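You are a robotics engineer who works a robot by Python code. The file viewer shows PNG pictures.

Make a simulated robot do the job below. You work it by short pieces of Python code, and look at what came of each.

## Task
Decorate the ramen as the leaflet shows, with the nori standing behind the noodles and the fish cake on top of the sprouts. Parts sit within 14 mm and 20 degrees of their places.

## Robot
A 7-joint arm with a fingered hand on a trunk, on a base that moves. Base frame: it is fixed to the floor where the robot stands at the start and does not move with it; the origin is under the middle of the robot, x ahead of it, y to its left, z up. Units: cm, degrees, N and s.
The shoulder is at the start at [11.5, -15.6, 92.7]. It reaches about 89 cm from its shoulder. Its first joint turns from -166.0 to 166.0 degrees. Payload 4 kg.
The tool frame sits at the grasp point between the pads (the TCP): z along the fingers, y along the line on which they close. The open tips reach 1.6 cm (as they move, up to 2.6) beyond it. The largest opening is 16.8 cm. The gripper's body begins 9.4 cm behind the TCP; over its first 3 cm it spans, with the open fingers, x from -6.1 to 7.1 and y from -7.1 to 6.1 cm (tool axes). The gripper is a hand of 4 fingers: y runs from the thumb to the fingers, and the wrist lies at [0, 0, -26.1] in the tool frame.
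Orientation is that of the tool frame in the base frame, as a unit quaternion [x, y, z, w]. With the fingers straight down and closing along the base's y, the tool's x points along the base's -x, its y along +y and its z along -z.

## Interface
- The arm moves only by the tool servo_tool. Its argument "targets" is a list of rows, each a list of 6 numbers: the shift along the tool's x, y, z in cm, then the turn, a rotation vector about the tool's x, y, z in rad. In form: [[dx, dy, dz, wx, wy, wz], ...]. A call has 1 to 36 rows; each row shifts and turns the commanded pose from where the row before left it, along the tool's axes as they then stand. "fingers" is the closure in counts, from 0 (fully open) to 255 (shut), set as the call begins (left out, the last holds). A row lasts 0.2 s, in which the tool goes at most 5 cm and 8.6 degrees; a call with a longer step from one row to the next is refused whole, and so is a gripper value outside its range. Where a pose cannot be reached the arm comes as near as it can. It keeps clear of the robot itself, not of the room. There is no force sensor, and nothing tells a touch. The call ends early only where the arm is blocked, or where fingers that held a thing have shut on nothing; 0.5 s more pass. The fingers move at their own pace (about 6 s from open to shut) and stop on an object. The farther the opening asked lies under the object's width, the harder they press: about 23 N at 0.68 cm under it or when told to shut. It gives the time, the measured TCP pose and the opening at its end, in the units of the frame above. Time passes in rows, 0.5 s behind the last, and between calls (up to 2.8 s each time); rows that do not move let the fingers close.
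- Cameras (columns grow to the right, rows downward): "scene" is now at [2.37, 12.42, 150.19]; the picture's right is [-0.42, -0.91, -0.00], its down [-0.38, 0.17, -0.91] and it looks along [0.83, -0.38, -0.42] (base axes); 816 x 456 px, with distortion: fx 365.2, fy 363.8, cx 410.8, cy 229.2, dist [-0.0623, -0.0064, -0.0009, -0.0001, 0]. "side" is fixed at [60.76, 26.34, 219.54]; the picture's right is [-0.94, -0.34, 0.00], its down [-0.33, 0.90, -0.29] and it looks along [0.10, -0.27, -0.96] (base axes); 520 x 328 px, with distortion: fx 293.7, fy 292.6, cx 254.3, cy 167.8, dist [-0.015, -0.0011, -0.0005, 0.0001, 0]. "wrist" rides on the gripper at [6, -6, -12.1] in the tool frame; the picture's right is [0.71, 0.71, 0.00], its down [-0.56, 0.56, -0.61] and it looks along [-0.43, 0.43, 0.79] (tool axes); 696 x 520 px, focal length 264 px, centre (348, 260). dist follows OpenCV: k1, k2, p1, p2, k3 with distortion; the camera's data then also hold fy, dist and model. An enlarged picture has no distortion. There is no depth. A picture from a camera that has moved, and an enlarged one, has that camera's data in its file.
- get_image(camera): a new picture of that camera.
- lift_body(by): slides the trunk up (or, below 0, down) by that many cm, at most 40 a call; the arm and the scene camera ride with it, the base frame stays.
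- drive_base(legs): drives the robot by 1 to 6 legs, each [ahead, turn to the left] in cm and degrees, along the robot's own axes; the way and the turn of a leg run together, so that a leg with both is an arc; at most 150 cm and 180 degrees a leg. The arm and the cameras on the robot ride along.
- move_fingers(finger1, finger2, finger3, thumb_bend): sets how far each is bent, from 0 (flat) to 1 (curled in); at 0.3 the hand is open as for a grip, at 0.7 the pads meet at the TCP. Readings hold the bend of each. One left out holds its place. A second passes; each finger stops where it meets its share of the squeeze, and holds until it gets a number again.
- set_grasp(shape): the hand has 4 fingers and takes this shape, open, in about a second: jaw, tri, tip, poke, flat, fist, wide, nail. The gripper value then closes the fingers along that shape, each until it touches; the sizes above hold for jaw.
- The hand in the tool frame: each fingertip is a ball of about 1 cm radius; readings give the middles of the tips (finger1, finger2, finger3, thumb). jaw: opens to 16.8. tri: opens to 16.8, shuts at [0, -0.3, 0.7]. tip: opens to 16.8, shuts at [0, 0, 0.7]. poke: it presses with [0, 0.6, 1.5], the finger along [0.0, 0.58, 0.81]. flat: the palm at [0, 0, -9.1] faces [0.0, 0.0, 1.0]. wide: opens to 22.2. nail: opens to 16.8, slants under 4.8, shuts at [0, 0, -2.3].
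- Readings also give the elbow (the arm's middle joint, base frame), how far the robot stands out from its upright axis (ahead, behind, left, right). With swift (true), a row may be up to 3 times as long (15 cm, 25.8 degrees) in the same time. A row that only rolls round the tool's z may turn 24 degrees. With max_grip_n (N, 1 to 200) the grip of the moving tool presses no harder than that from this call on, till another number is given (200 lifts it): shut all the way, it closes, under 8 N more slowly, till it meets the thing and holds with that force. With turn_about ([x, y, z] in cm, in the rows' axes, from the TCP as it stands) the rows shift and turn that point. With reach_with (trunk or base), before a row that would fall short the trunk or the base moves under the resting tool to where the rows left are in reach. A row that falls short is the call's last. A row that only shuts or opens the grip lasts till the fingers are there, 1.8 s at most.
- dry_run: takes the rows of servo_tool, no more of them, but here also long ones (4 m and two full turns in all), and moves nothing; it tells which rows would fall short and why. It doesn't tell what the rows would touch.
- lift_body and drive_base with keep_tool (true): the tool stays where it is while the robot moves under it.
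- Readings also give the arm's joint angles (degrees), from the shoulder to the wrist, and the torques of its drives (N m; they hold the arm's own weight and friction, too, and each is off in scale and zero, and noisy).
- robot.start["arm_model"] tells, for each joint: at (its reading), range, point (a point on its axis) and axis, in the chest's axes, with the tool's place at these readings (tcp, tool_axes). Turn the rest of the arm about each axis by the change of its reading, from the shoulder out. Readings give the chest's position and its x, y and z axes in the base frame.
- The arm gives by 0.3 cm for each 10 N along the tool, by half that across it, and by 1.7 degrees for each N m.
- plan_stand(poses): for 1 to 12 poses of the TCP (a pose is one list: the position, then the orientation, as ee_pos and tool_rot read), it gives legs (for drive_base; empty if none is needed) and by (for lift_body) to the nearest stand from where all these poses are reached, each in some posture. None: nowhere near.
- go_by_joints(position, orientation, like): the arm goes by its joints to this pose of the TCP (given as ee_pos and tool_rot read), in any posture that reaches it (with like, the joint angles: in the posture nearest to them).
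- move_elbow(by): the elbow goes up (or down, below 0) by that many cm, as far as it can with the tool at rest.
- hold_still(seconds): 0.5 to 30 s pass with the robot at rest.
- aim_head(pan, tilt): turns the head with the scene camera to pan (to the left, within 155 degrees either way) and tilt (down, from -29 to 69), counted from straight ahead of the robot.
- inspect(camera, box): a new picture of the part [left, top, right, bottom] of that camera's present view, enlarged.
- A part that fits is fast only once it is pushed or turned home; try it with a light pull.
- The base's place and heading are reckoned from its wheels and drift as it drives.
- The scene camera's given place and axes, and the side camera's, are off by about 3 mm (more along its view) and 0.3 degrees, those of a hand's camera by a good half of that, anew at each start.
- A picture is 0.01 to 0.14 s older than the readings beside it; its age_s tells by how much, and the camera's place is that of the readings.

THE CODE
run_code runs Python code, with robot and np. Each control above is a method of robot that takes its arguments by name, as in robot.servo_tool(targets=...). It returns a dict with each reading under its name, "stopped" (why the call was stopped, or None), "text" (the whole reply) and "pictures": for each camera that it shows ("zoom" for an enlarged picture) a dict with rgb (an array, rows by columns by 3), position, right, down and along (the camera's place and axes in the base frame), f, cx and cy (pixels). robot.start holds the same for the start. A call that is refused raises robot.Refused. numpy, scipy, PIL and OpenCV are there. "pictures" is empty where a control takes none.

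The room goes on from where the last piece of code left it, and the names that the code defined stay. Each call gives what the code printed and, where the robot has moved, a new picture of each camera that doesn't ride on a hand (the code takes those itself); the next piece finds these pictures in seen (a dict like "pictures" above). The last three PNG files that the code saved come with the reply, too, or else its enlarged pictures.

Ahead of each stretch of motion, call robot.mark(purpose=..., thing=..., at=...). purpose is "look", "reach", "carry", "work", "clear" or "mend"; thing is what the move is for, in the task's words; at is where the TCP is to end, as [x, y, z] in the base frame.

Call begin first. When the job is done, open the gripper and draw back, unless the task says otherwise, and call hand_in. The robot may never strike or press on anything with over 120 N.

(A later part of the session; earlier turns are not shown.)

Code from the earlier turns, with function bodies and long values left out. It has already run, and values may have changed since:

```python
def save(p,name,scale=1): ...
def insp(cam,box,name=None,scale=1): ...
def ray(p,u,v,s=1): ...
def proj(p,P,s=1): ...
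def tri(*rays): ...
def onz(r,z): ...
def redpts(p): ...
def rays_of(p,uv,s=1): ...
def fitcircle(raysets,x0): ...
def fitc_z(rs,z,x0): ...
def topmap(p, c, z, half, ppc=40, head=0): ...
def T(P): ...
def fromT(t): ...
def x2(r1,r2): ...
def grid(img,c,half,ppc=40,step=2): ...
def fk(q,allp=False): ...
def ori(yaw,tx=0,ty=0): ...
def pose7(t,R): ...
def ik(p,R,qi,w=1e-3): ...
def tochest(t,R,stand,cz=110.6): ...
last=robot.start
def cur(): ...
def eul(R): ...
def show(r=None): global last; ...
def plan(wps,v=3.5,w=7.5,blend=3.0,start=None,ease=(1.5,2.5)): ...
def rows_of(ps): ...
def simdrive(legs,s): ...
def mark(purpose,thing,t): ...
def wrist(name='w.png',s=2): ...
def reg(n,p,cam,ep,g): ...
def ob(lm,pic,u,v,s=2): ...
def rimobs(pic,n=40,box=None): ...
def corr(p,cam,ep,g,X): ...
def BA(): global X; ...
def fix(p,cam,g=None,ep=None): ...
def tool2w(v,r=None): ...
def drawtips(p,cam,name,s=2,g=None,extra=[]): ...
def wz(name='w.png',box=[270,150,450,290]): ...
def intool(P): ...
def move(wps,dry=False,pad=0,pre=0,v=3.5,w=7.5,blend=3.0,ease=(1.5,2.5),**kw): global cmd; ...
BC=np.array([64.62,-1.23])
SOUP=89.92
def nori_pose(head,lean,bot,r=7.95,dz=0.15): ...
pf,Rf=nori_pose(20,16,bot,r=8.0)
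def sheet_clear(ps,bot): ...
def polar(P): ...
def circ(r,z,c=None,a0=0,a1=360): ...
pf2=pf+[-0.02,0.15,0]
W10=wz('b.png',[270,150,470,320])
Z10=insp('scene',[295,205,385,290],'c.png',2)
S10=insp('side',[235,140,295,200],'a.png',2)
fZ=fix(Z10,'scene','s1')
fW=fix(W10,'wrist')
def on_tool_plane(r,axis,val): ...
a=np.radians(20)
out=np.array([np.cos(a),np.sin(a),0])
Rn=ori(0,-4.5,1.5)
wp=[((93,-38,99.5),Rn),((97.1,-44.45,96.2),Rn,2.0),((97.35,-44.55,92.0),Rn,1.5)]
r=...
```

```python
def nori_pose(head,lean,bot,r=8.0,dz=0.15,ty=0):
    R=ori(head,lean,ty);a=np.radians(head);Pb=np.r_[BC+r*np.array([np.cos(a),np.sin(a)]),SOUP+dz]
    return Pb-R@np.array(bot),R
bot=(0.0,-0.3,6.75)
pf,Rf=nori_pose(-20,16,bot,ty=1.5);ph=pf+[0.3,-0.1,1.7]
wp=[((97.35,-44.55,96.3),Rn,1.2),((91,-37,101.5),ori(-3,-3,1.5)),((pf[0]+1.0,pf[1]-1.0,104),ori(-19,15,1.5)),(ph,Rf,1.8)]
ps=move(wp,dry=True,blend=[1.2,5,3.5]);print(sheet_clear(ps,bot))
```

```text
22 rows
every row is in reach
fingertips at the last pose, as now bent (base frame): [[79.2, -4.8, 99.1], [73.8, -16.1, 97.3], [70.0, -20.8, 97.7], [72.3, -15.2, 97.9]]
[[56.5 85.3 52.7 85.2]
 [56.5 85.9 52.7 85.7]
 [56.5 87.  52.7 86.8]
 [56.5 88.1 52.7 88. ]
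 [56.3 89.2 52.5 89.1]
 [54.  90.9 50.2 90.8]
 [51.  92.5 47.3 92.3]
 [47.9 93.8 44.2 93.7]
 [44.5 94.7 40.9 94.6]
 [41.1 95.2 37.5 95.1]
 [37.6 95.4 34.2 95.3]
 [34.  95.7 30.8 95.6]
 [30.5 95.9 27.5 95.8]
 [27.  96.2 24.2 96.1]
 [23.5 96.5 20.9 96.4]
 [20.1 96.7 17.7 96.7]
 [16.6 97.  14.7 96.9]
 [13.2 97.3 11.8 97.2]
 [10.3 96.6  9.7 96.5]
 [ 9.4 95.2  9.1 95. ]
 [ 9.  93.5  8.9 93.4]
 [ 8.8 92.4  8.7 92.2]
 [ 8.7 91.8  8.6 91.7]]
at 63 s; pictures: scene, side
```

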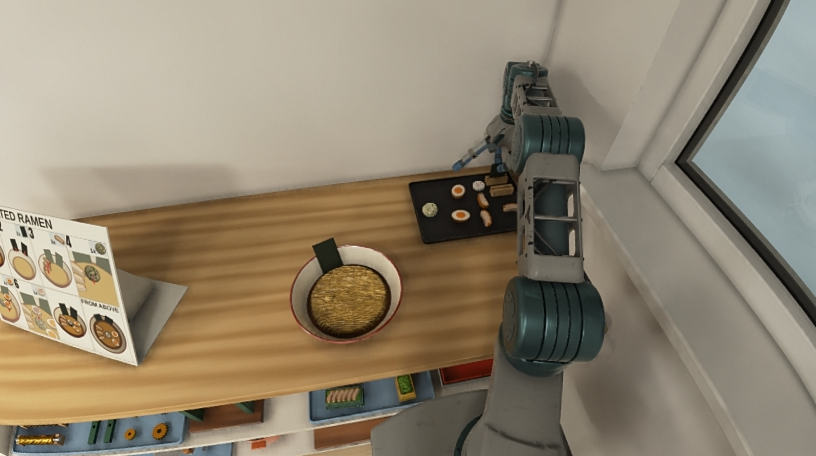

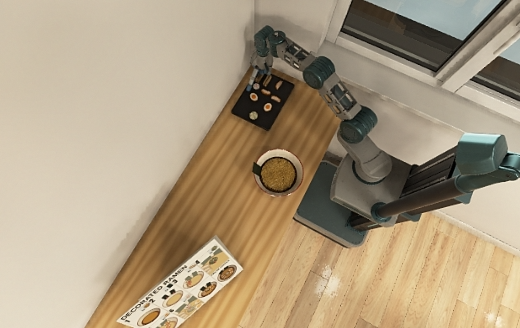

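```python
mark('carry','nori',pf)
r=move(wp,blend=[1.2,5,3.5])
W13=wz('a.png');Z13=insp('scene',[310,205,400,290],'b.png',2)
```

```text
22 rows
t 67.5 stop None | T [74.48 -4.62 98.06] ori [-19.9   15.69   1.63] gap 11.09 fingers bend [0.05, 0.71, 0.46, 0.72]
  q [-2.4, -16.0, 20.0, 100.3, -27.0, 71.4, 62.8] trunk [-59.1, -0.1] base [20.09, -25.49, -8.5]
  tips [[12.49, 0.05, -1.35], [-0.03, 0.76, 0.46], [-6.05, 0.07, 0.67], [0.0, -0.8, 0.48]] tq [-0.02, -0.64, -10.7, -5.52, -0.33, 0.05, -0.09]
  err [-0.04  0.01 -0.11]
5.27 times; it has an f, cx and cy of its own (453, 816, 3)
at 67 s; pictures: scene, side, a.png, b.png
```

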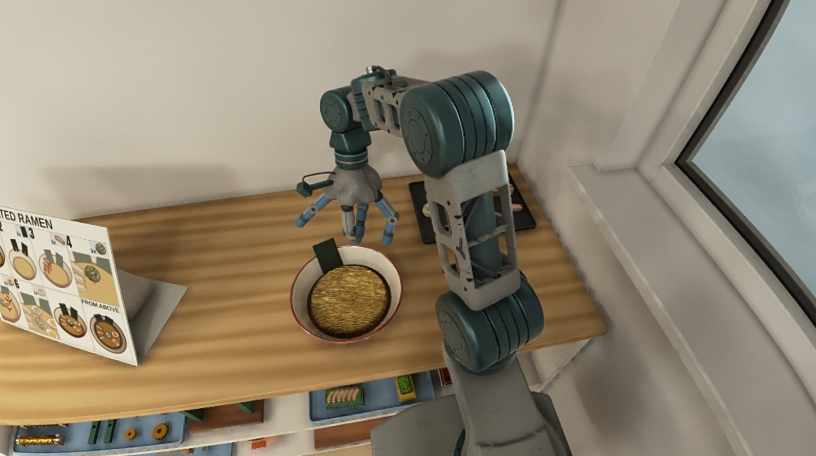

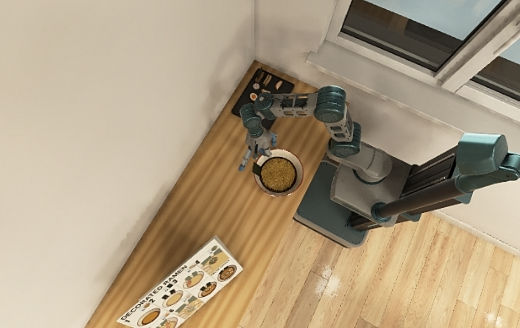

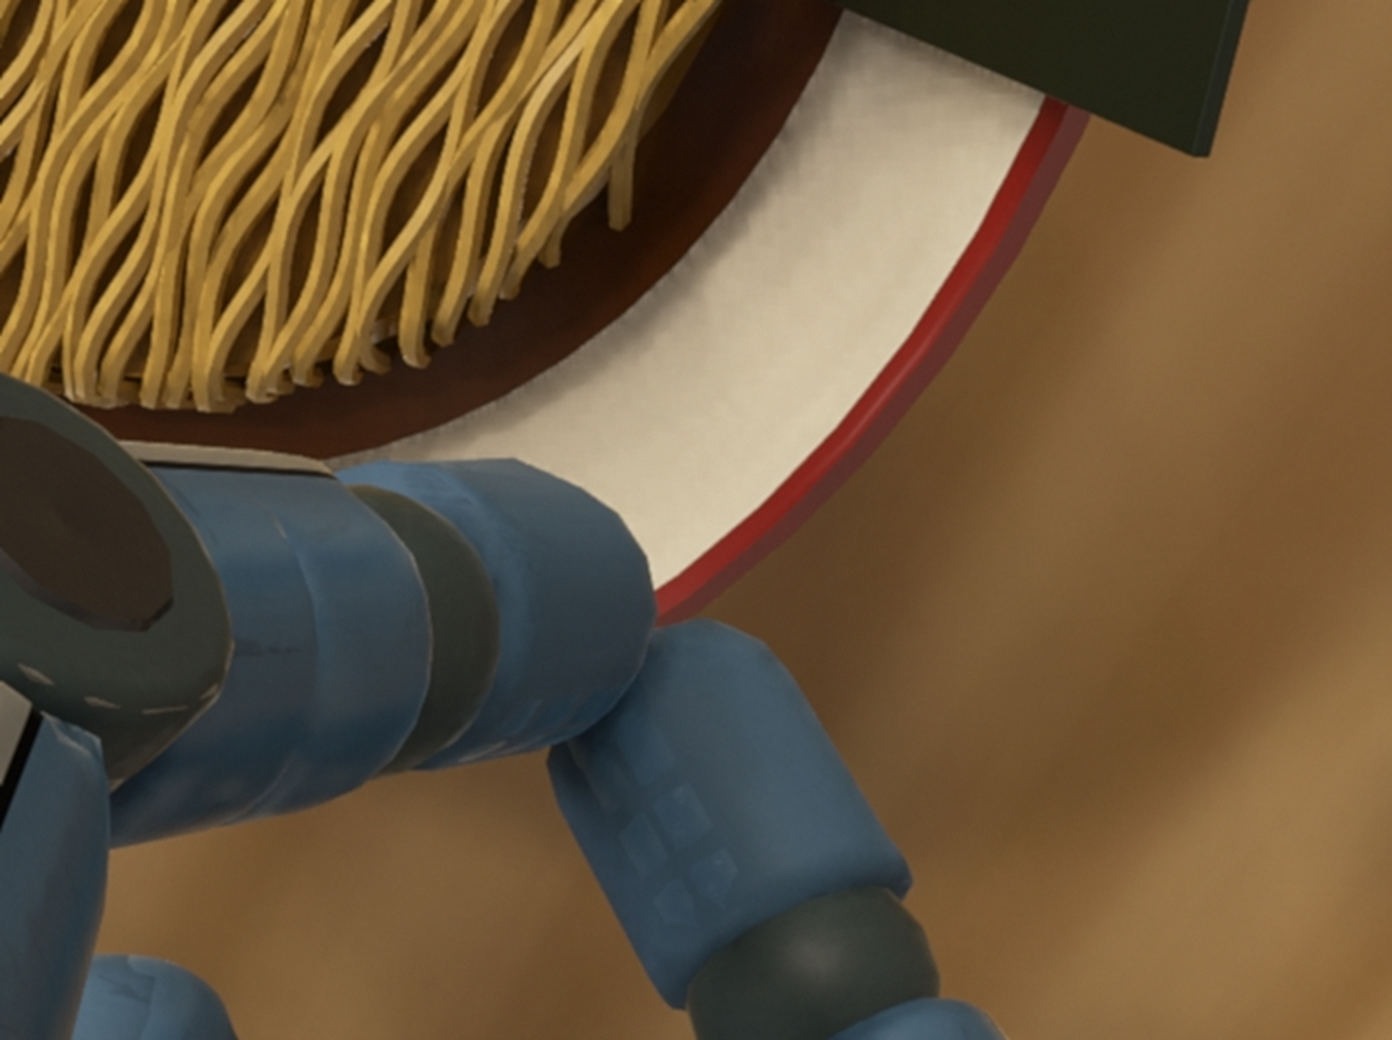

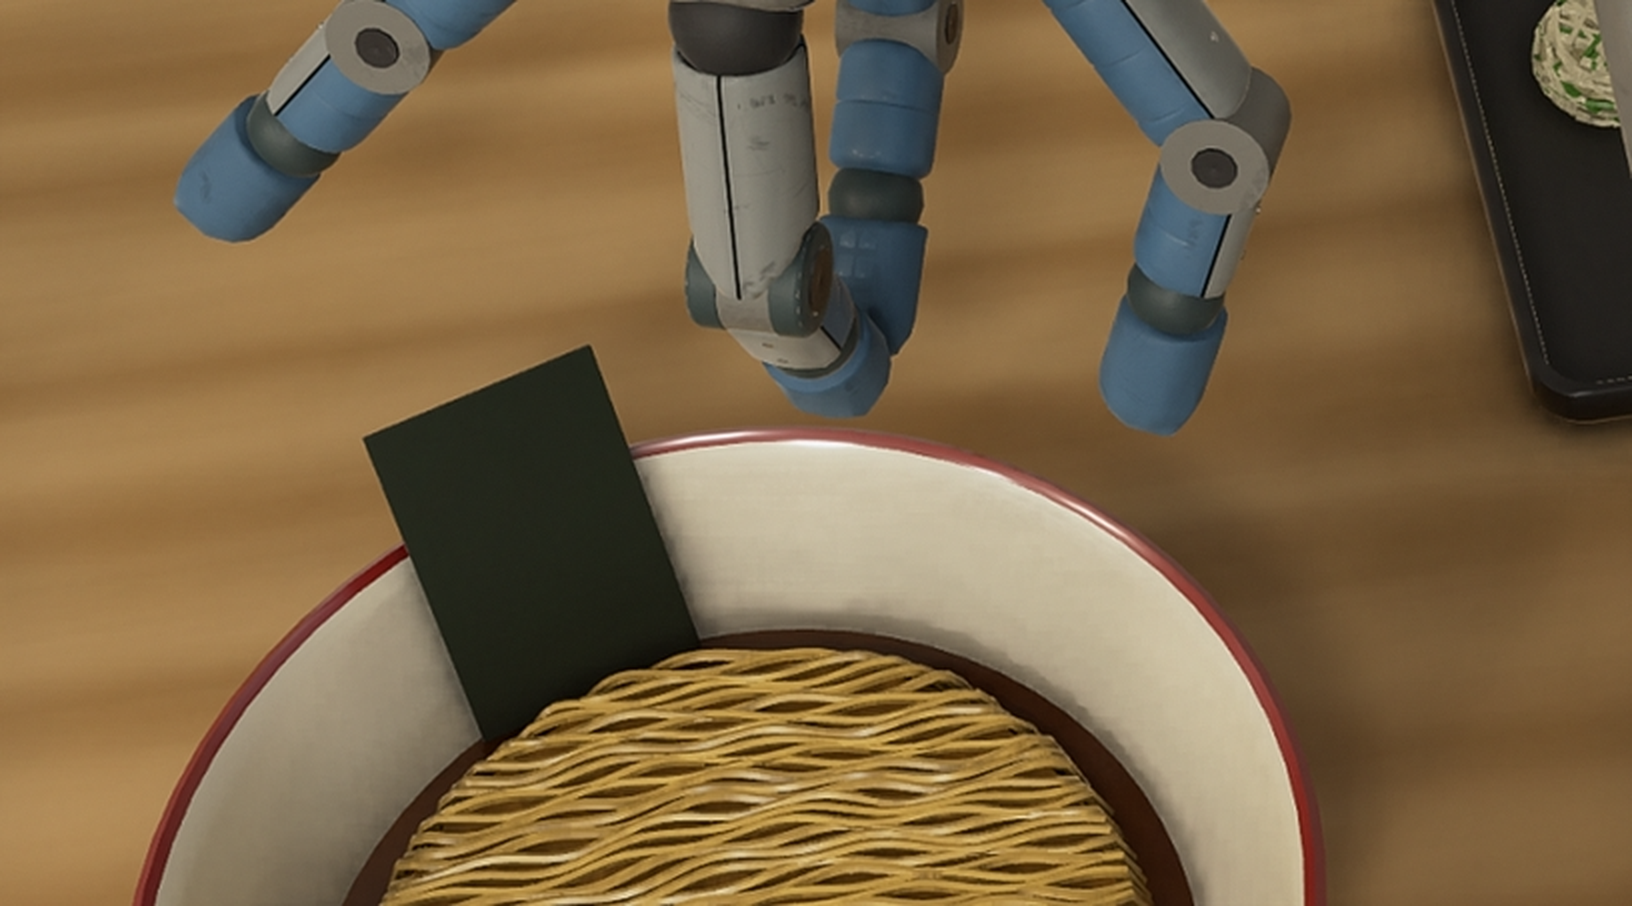

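```python
S13=insp('side',[235,58,300,112],'a.png',3)
w13=wrist('b.png')
```

```text
6.02 times; it has an f, cx and cy of its own (327, 520, 3)
at 67 s; pictures: a.png, b.png
```

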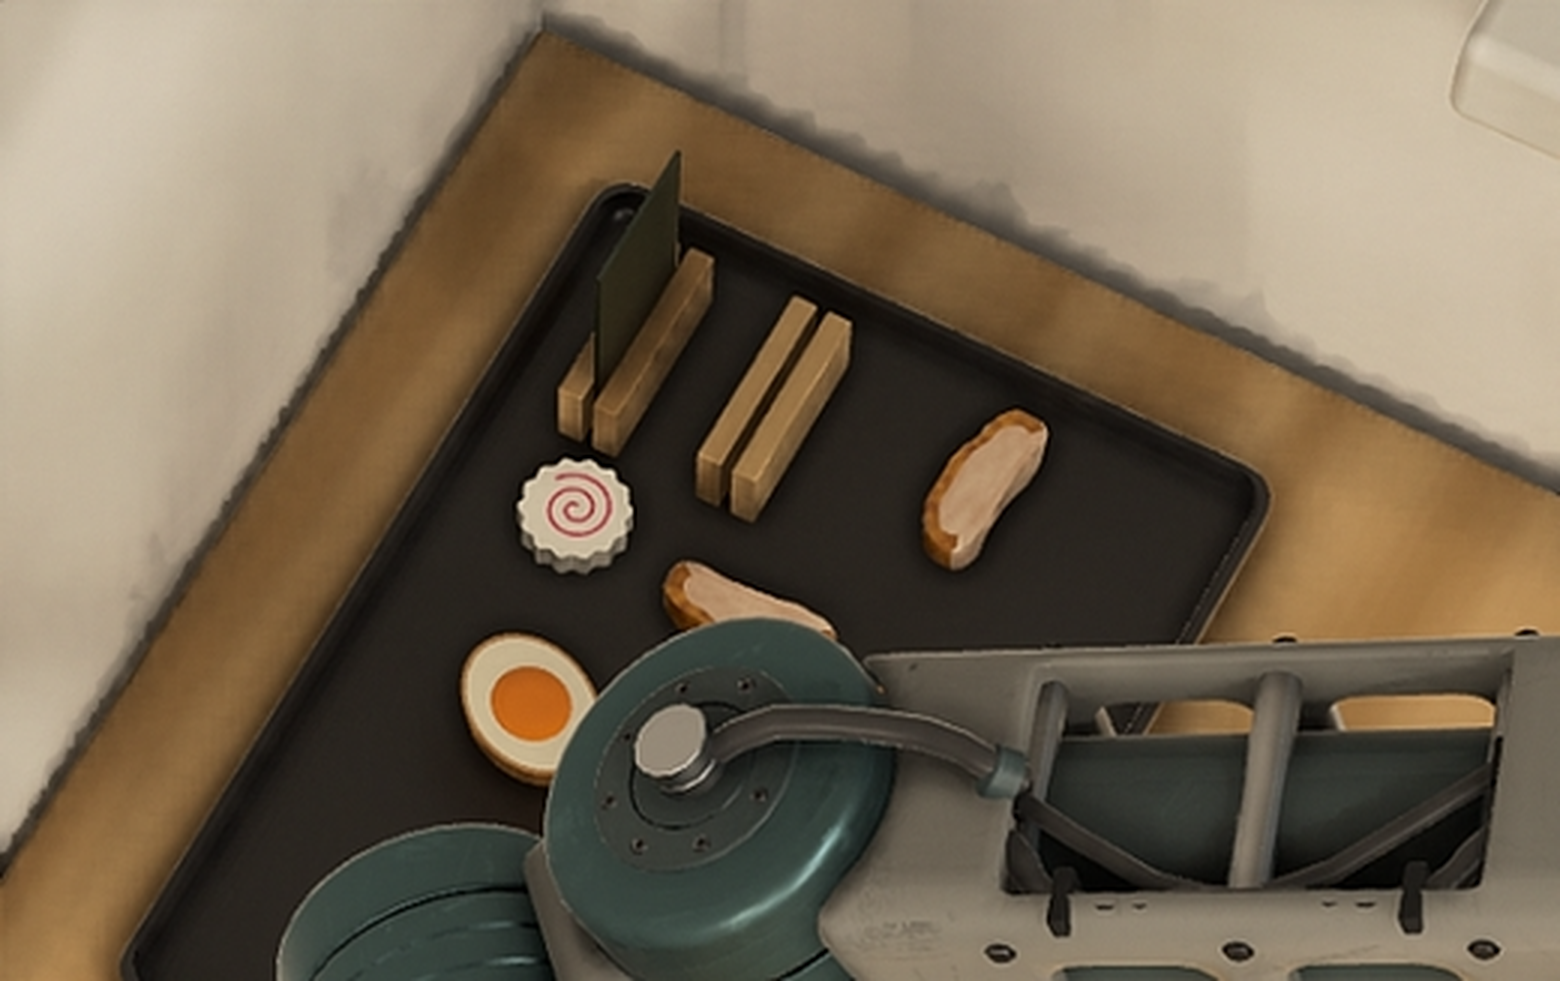

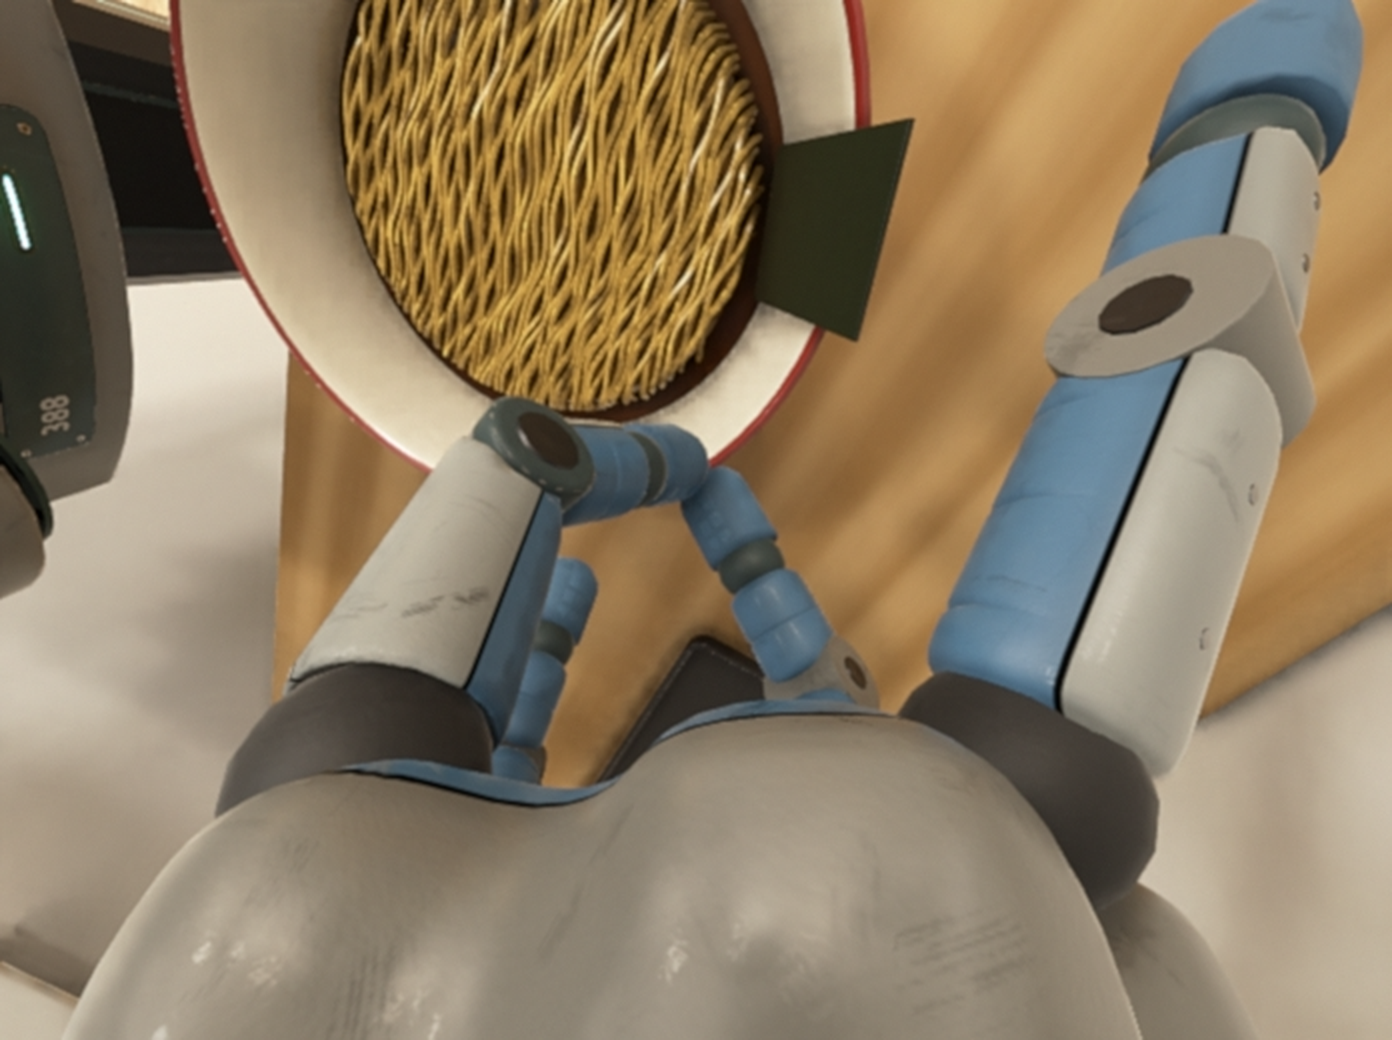

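```python
fS=fix(S13,'side')
print([T(onz(ray(fS,*q,3),92.58)) for q in[(598,281),(679,151)]])
mark('mend','nori',(97.45,-44.55,91.75))
r=robot.move_fingers(finger2=0.635,thumb_bend=0.66);show(r)
wp=[((93,-38,99.5),Rn),((97.2,-44.45,96.2),Rn,2.0),((97.45,-44.55,91.7),Rn,1.5)]
r=move(wp,blend=[5,1.5])
W11=wz('a.png');Z11=insp('scene',[470,130,540,195],'b.png',2)
```

```text
[array([ 97.74, -42.29,  92.58]), array([ 97.76, -47.08,  92.58])]
t 68.8 stop None | T [74.49 -4.59 98.1 ] ori [-19.9   15.69   1.63] gap 11.18 fingers bend [0.05, 0.68, 0.46, 0.65]
  q [-2.5, -16.1, 19.9, 100.3, -27.0, 71.4, 62.9] trunk [-59.1, -0.1] base [20.09, -25.49, -8.5]
  tips [[12.49, 0.05, -1.35], [-0.01, 1.45, 0.55], [-6.05, 0.07, 0.67], [0.02, -1.75, 0.68]] tq [-0.15, -0.44, -10.4, -5.75, -0.4, 0.1, -0.09]
20 rows
t 73.3 stop None | T [ 97.33 -44.53  91.8 ] ori [-0.29 -4.41  1.37] gap 11.18 fingers bend [0.05, 0.63, 0.46, 0.65]
  q [24.6, -8.5, 57.6, 47.2, 0.5, 70.5, -16.2] trunk [-59.1, -0.1] base [20.09, -25.49, -8.5]
  tips [[12.49, 0.05, -1.35], [-0.02, 2.46, 0.68], [-6.05, 0.07, 0.67], [0.02, -1.75, 0.68]] tq [-0.01, -0.42, -16.46, -6.56, -0.06, -0.26, -0.06]
  err [-0.12  0.02  0.1 ]
6.81 times; it has an f, cx and cy of its own (453, 816, 3)
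at 73 s; pictures: scene, side, a.png, b.png
```

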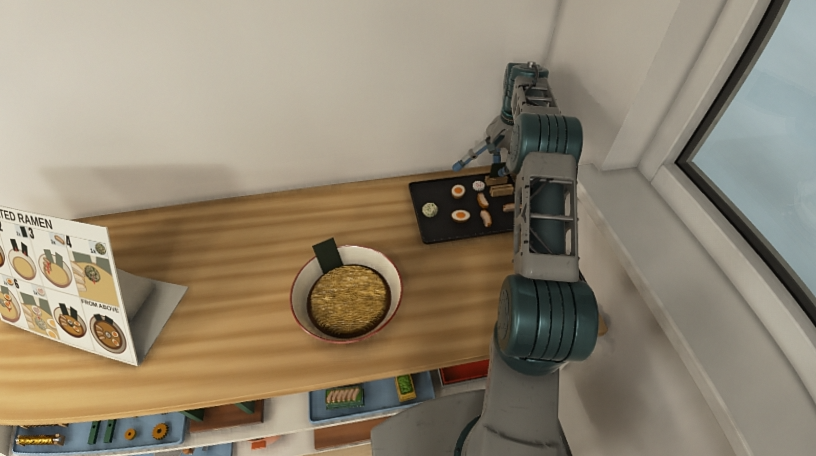

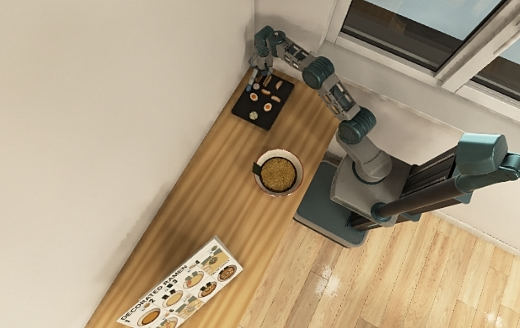

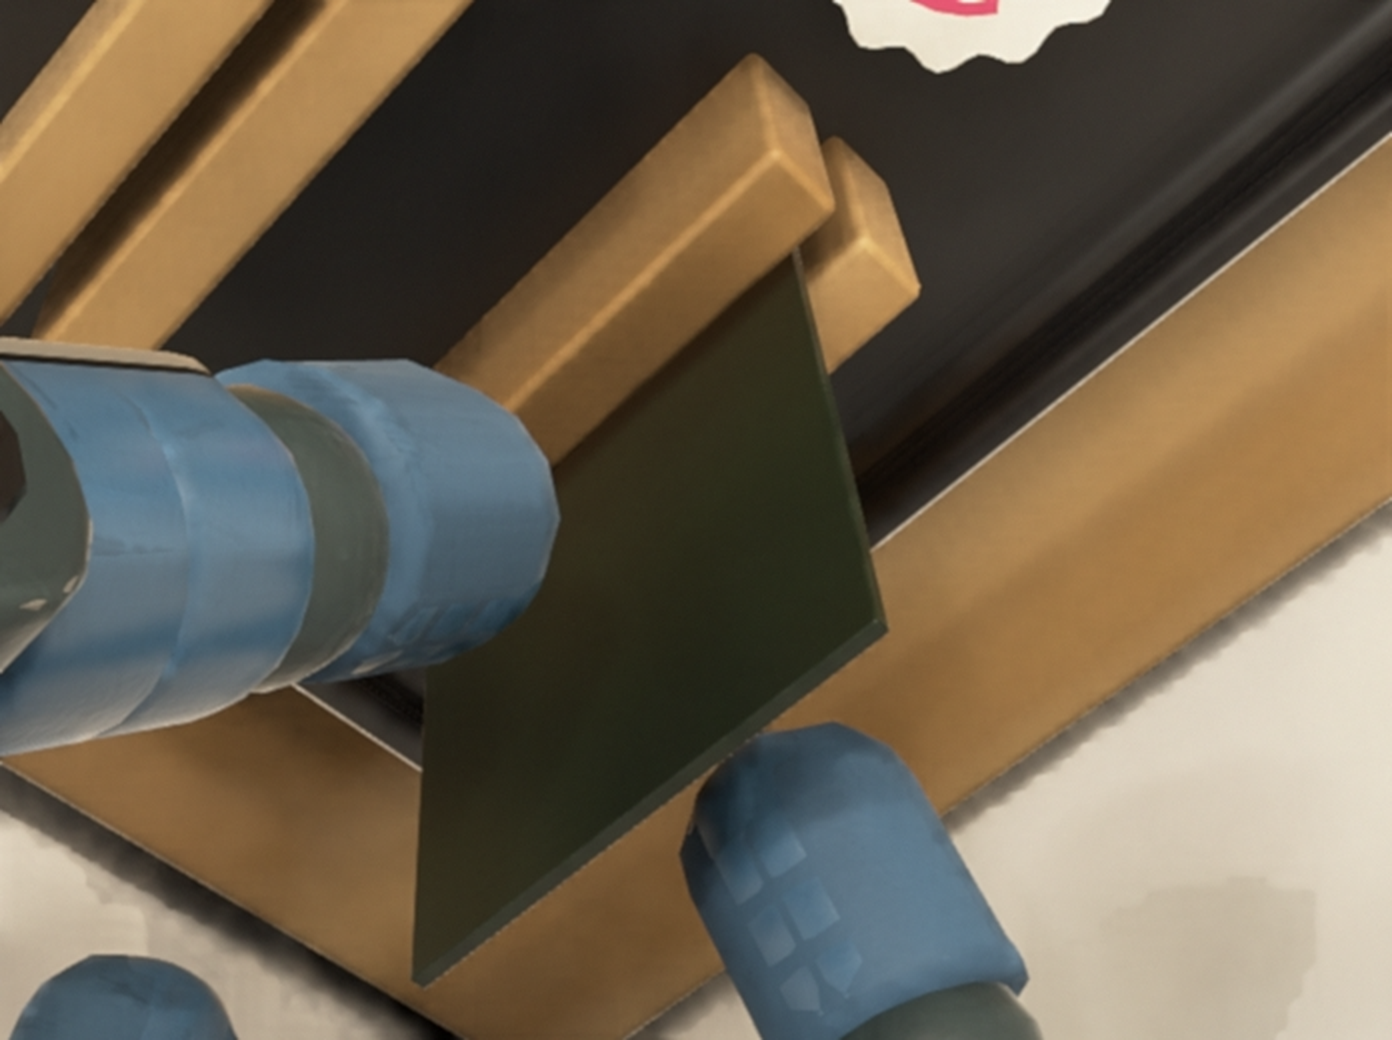

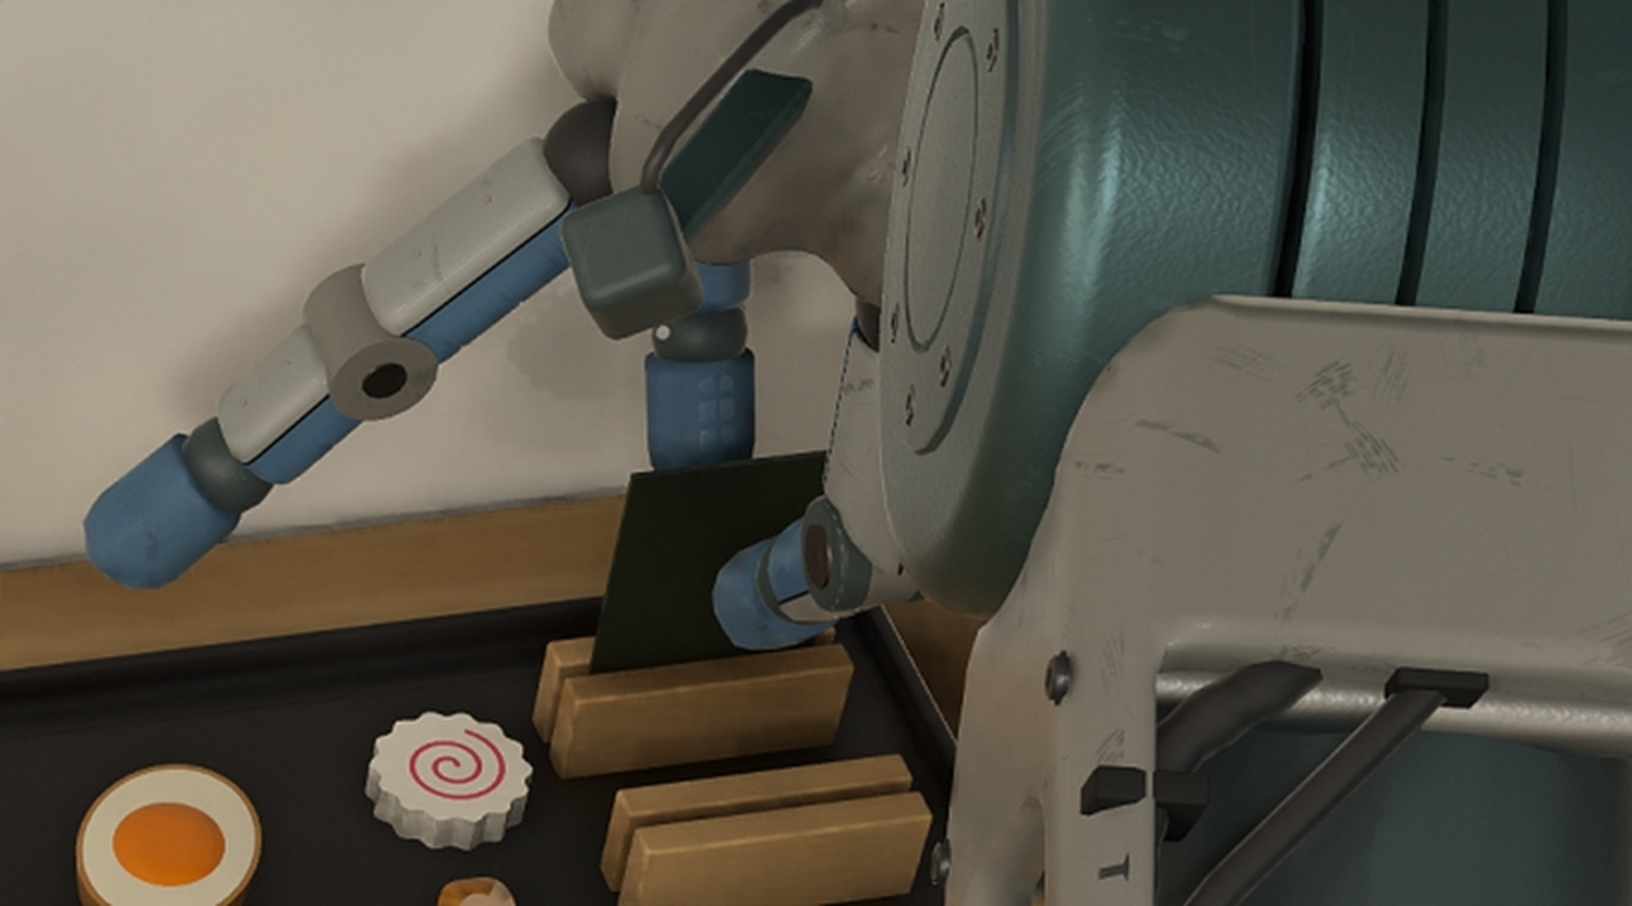

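```python
r=robot.move_fingers(finger2=0.72,thumb_bend=0.705);show(r)
r=robot.hold_still(seconds=0.9);show(r)
r=robot.move_fingers(finger2=0.76,thumb_bend=0.76);show(r)
r=robot.hold_still(seconds=0.6);show(r)
W12=wz('a.png')
```

```text
t 74.6 stop None | T [ 97.35 -44.53  91.76] ori [-0.29 -4.41  1.37] gap 11.07 fingers bend [0.05, 0.66, 0.46, 0.71]
  q [24.6, -8.5, 57.7, 47.2, 0.5, 70.4, -16.2] trunk [-59.1, -0.1] base [20.09, -25.49, -8.5]
  tips [[12.49, 0.05, -1.35], [0.06, 1.66, 0.67], [-6.05, 0.07, 0.67], [-0.05, -0.91, 0.63]] tq [-0.27, -0.34, -16.83, -6.73, 0.0, -0.15, -0.07]
t 75.5 stop None | T [ 97.35 -44.52  91.76] ori [-0.29 -4.41  1.37] gap 11.07 fingers bend [0.05, 0.69, 0.46, 0.71]
  q [24.6, -8.5, 57.7, 47.2, 0.5, 70.4, -16.2] trunk [-59.1, -0.1] base [20.09, -25.49, -8.5]
  tips [[12.49, 0.05, -1.35], [0.01, 1.13, 0.59], [-6.05, 0.07, 0.67], [-0.05, -0.91, 0.63]] tq [-0.19, -0.44, -16.79, -6.69, -0.02, -0.17, -0.06]
t 76.5 stop None | T [ 97.35 -44.52  91.76] ori [-0.29 -4.41  1.37] gap 11.03 fingers bend [0.05, 0.7, 0.46, 0.74]
  q [24.6, -8.5, 57.7, 47.2, 0.5, 70.4, -16.2] trunk [-59.1, -0.1] base [20.09, -25.49, -8.5]
  tips [[12.49, 0.05, -1.35], [0.01, 1.13, 0.47], [-6.05, 0.07, 0.67], [-0.06, -0.5, 0.4]] tq [-0.24, -0.35, -16.83, -6.58, -0.01, -0.2, -0.06]
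t 77.1 stop None | T [ 97.35 -44.52  91.76] ori [-0.29 -4.41  1.37] gap 11.02 fingers bend [0.05, 0.7, 0.46, 0.74]
  q [24.6, -8.5, 57.7, 47.2, 0.5, 70.4, -16.2] trunk [-59.1, -0.1] base [20.09, -25.49, -8.5]
  tips [[12.49, 0.05, -1.35], [0.01, 1.13, 0.47], [-6.05, 0.07, 0.67], [-0.06, -0.5, 0.4]] tq [-0.18, -0.34, -16.82, -6.73, -0.03, -0.17, -0.08]
at 77 s; pictures: scene, side, a.png
```

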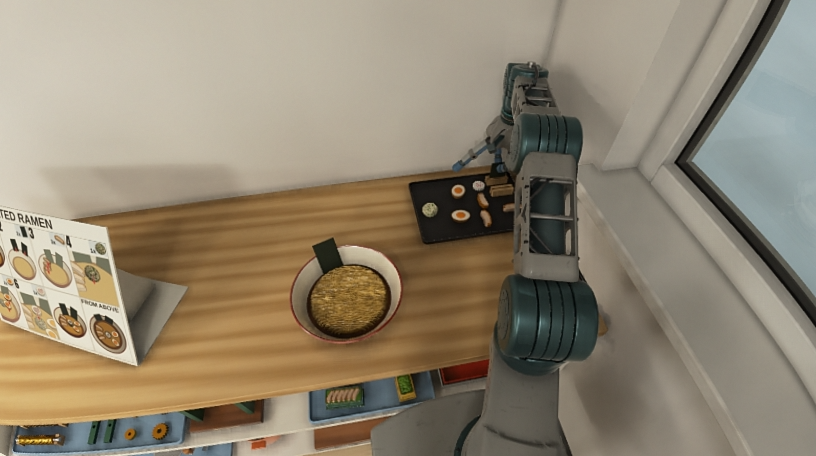

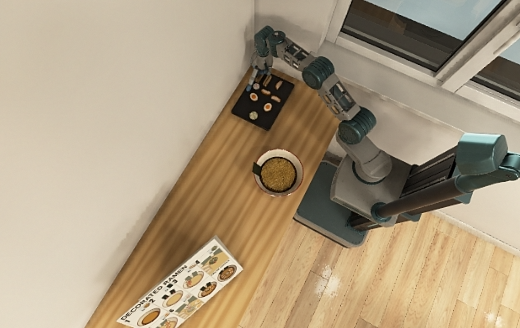

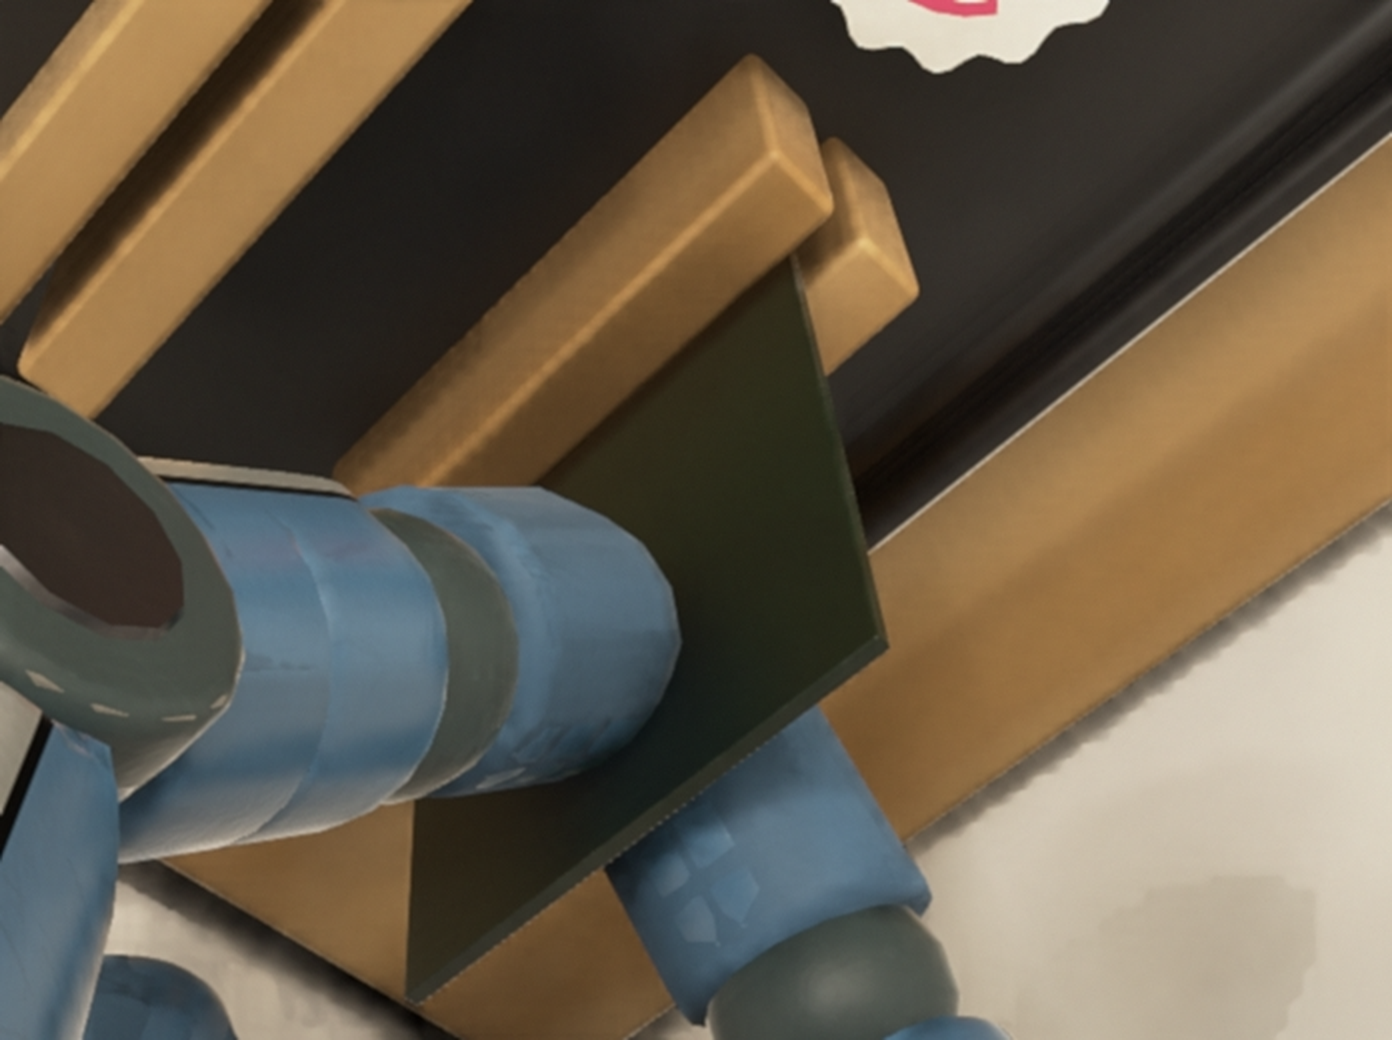

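```python
mark('carry','nori',pf)
r=move([((97.35,-44.52,95.2),Rn)],v=0.7)
W12=wz('a.png');Z12=insp('scene',[470,130,540,195],'b.png',2)
```

```text
7 rows
t 78.8 stop None | T [ 97.29 -44.5   95.32] ori [-0.45 -4.58  1.35] gap 11.02 fingers bend [0.05, 0.7, 0.46, 0.74]
  q [23.8, -7.5, 55.8, 43.7, 0.6, 75.8, -16.6] trunk [-59.1, -0.1] base [20.09, -25.49, -8.5]
  tips [[12.49, 0.05, -1.35], [0.01, 1.13, 0.47], [-6.05, 0.07, 0.67], [-0.06, -0.5, 0.4]] tq [-0.56, -0.1, -16.2, -6.89, -0.11, -0.1, -0.09]
  err [-0.06  0.02  0.12]
6.81 times; it has an f, cx and cy of its own (453, 816, 3)
at 79 s; pictures: scene, side, a.png, b.png
```

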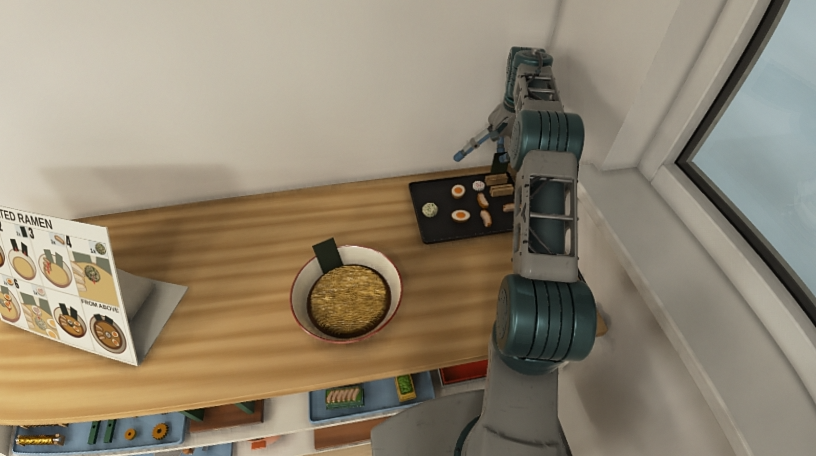

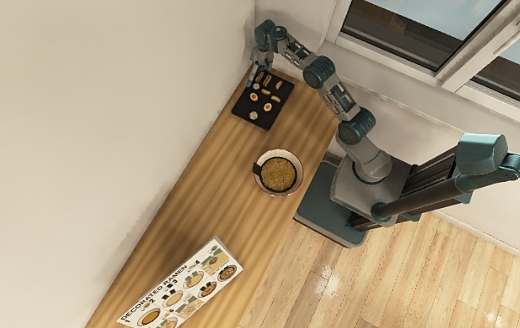

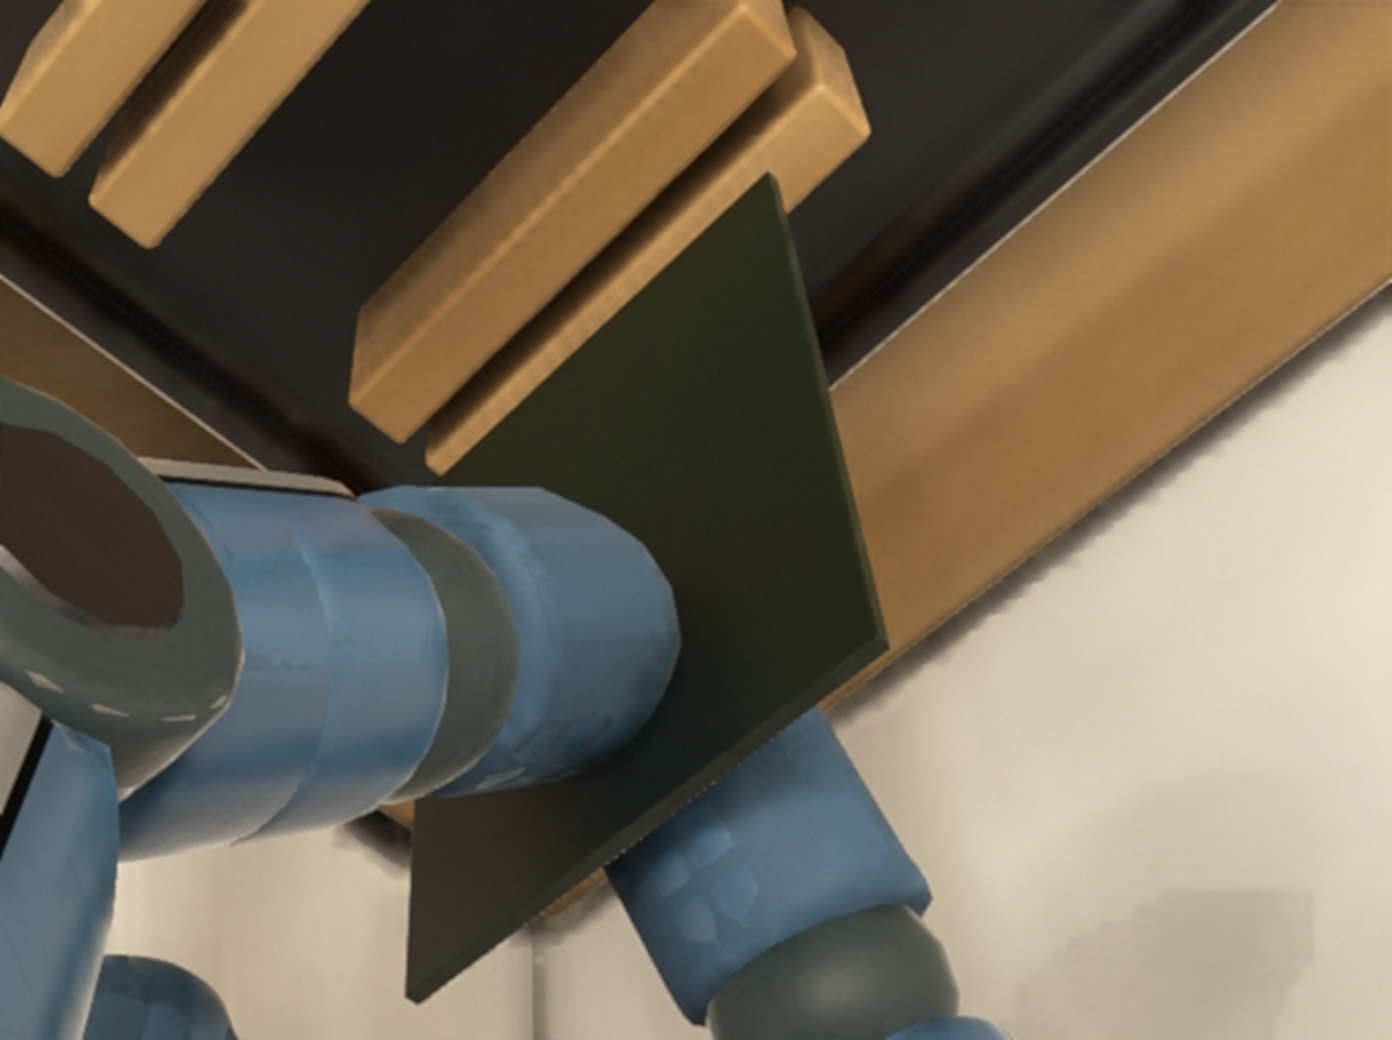

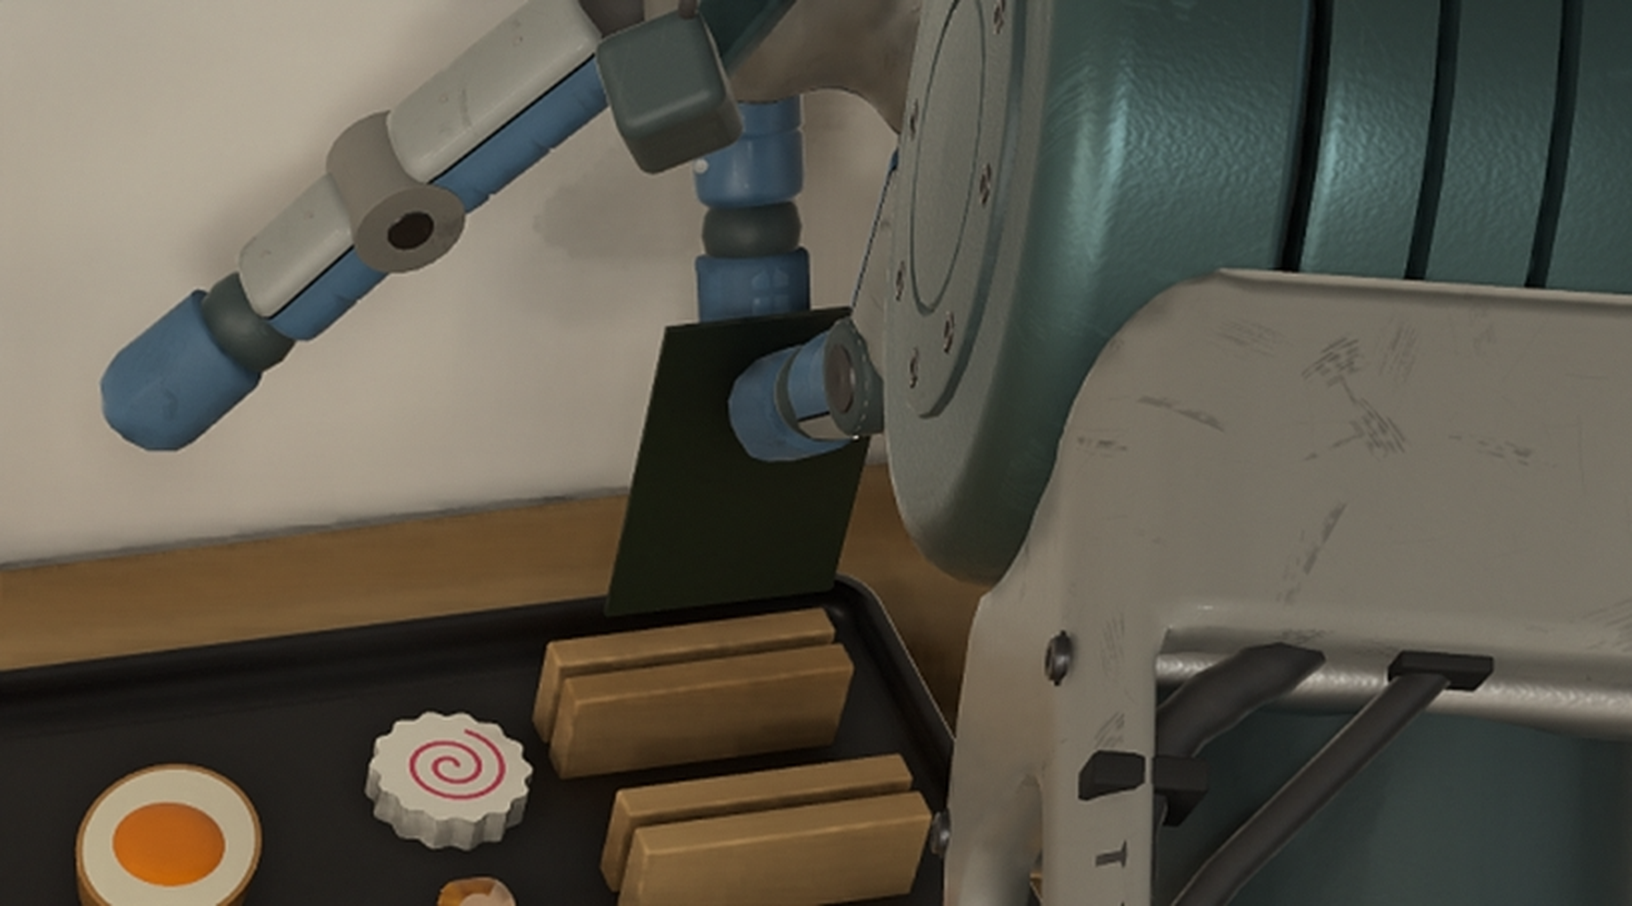

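```python
fW=fix(W12,'wrist');fZ=fix(Z12,'scene','s1');c={}
for nm,a,b in [('TL',(882,642),(666,327)),('BL',(769,172),(605,615))]:
    P,e=tri(ray(fW,*a,2),ray(fZ,*b,2));c[nm]=intool(P)+[-0.15,0.15,0];print(nm,c[nm],e)
tyy=-np.degrees(np.arctan2(c['TL'][0]-c['BL'][0],7.2));bot=c['BL']+[-2.38,0.08,0];bot[2]+=2.38*np.sin(np.radians(tyy));print(tyy,bot)
pf,Rf=nori_pose(-20,15,bot,ty=tyy,r=8.02,dz=0.12);ph=pf+[0.3,-0.1,1.7];print(pf,polar(fromT(pf+Rf@np.array(last['fingertips'][1]))))
wp=[((91,-37,101.5),ori(-3,-3,1.5)),((pf[0]+1.0,pf[1]-1.0,103.5),ori(-19,14,1.5)),(ph,Rf,1.8)]
r=move(wp,blend=[5,3.5])
W13=wz('a.png');Z13=insp('scene',[310,205,400,290],'b.png',2)
```

```text
TL [ 1.95  0.64 -0.96] [0.03 0.03]
BL [ 2.14 -0.03  6.21] [0.03 0.03]
1.4711311059000616 [-0.24  0.05  6.27]
[73.77 -4.13 96.1 ] [ 10.57 -17.82  95.35]
18 rows
t 82.9 stop None | T [74.1  -4.17 97.68] ori [-20.2   15.11   1.61] gap 11.02 fingers bend [0.05, 0.7, 0.46, 0.74]
  q [-4.7, -14.3, 18.3, 103.1, -24.1, 69.6, 60.7] trunk [-59.1, -0.1] base [20.09, -25.49, -8.5]
  tips [[12.49, 0.05, -1.35], [0.01, 1.13, 0.47], [-6.05, 0.07, 0.67], [-0.06, -0.5, 0.4]] tq [-0.01, -0.68, -10.59, -5.77, -0.3, 0.05, -0.11]
  err [ 0.03  0.06 -0.12]
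5.27 times; it has an f, cx and cy of its own (453, 816, 3)
at 83 s; pictures: scene, side, a.png, b.png
```

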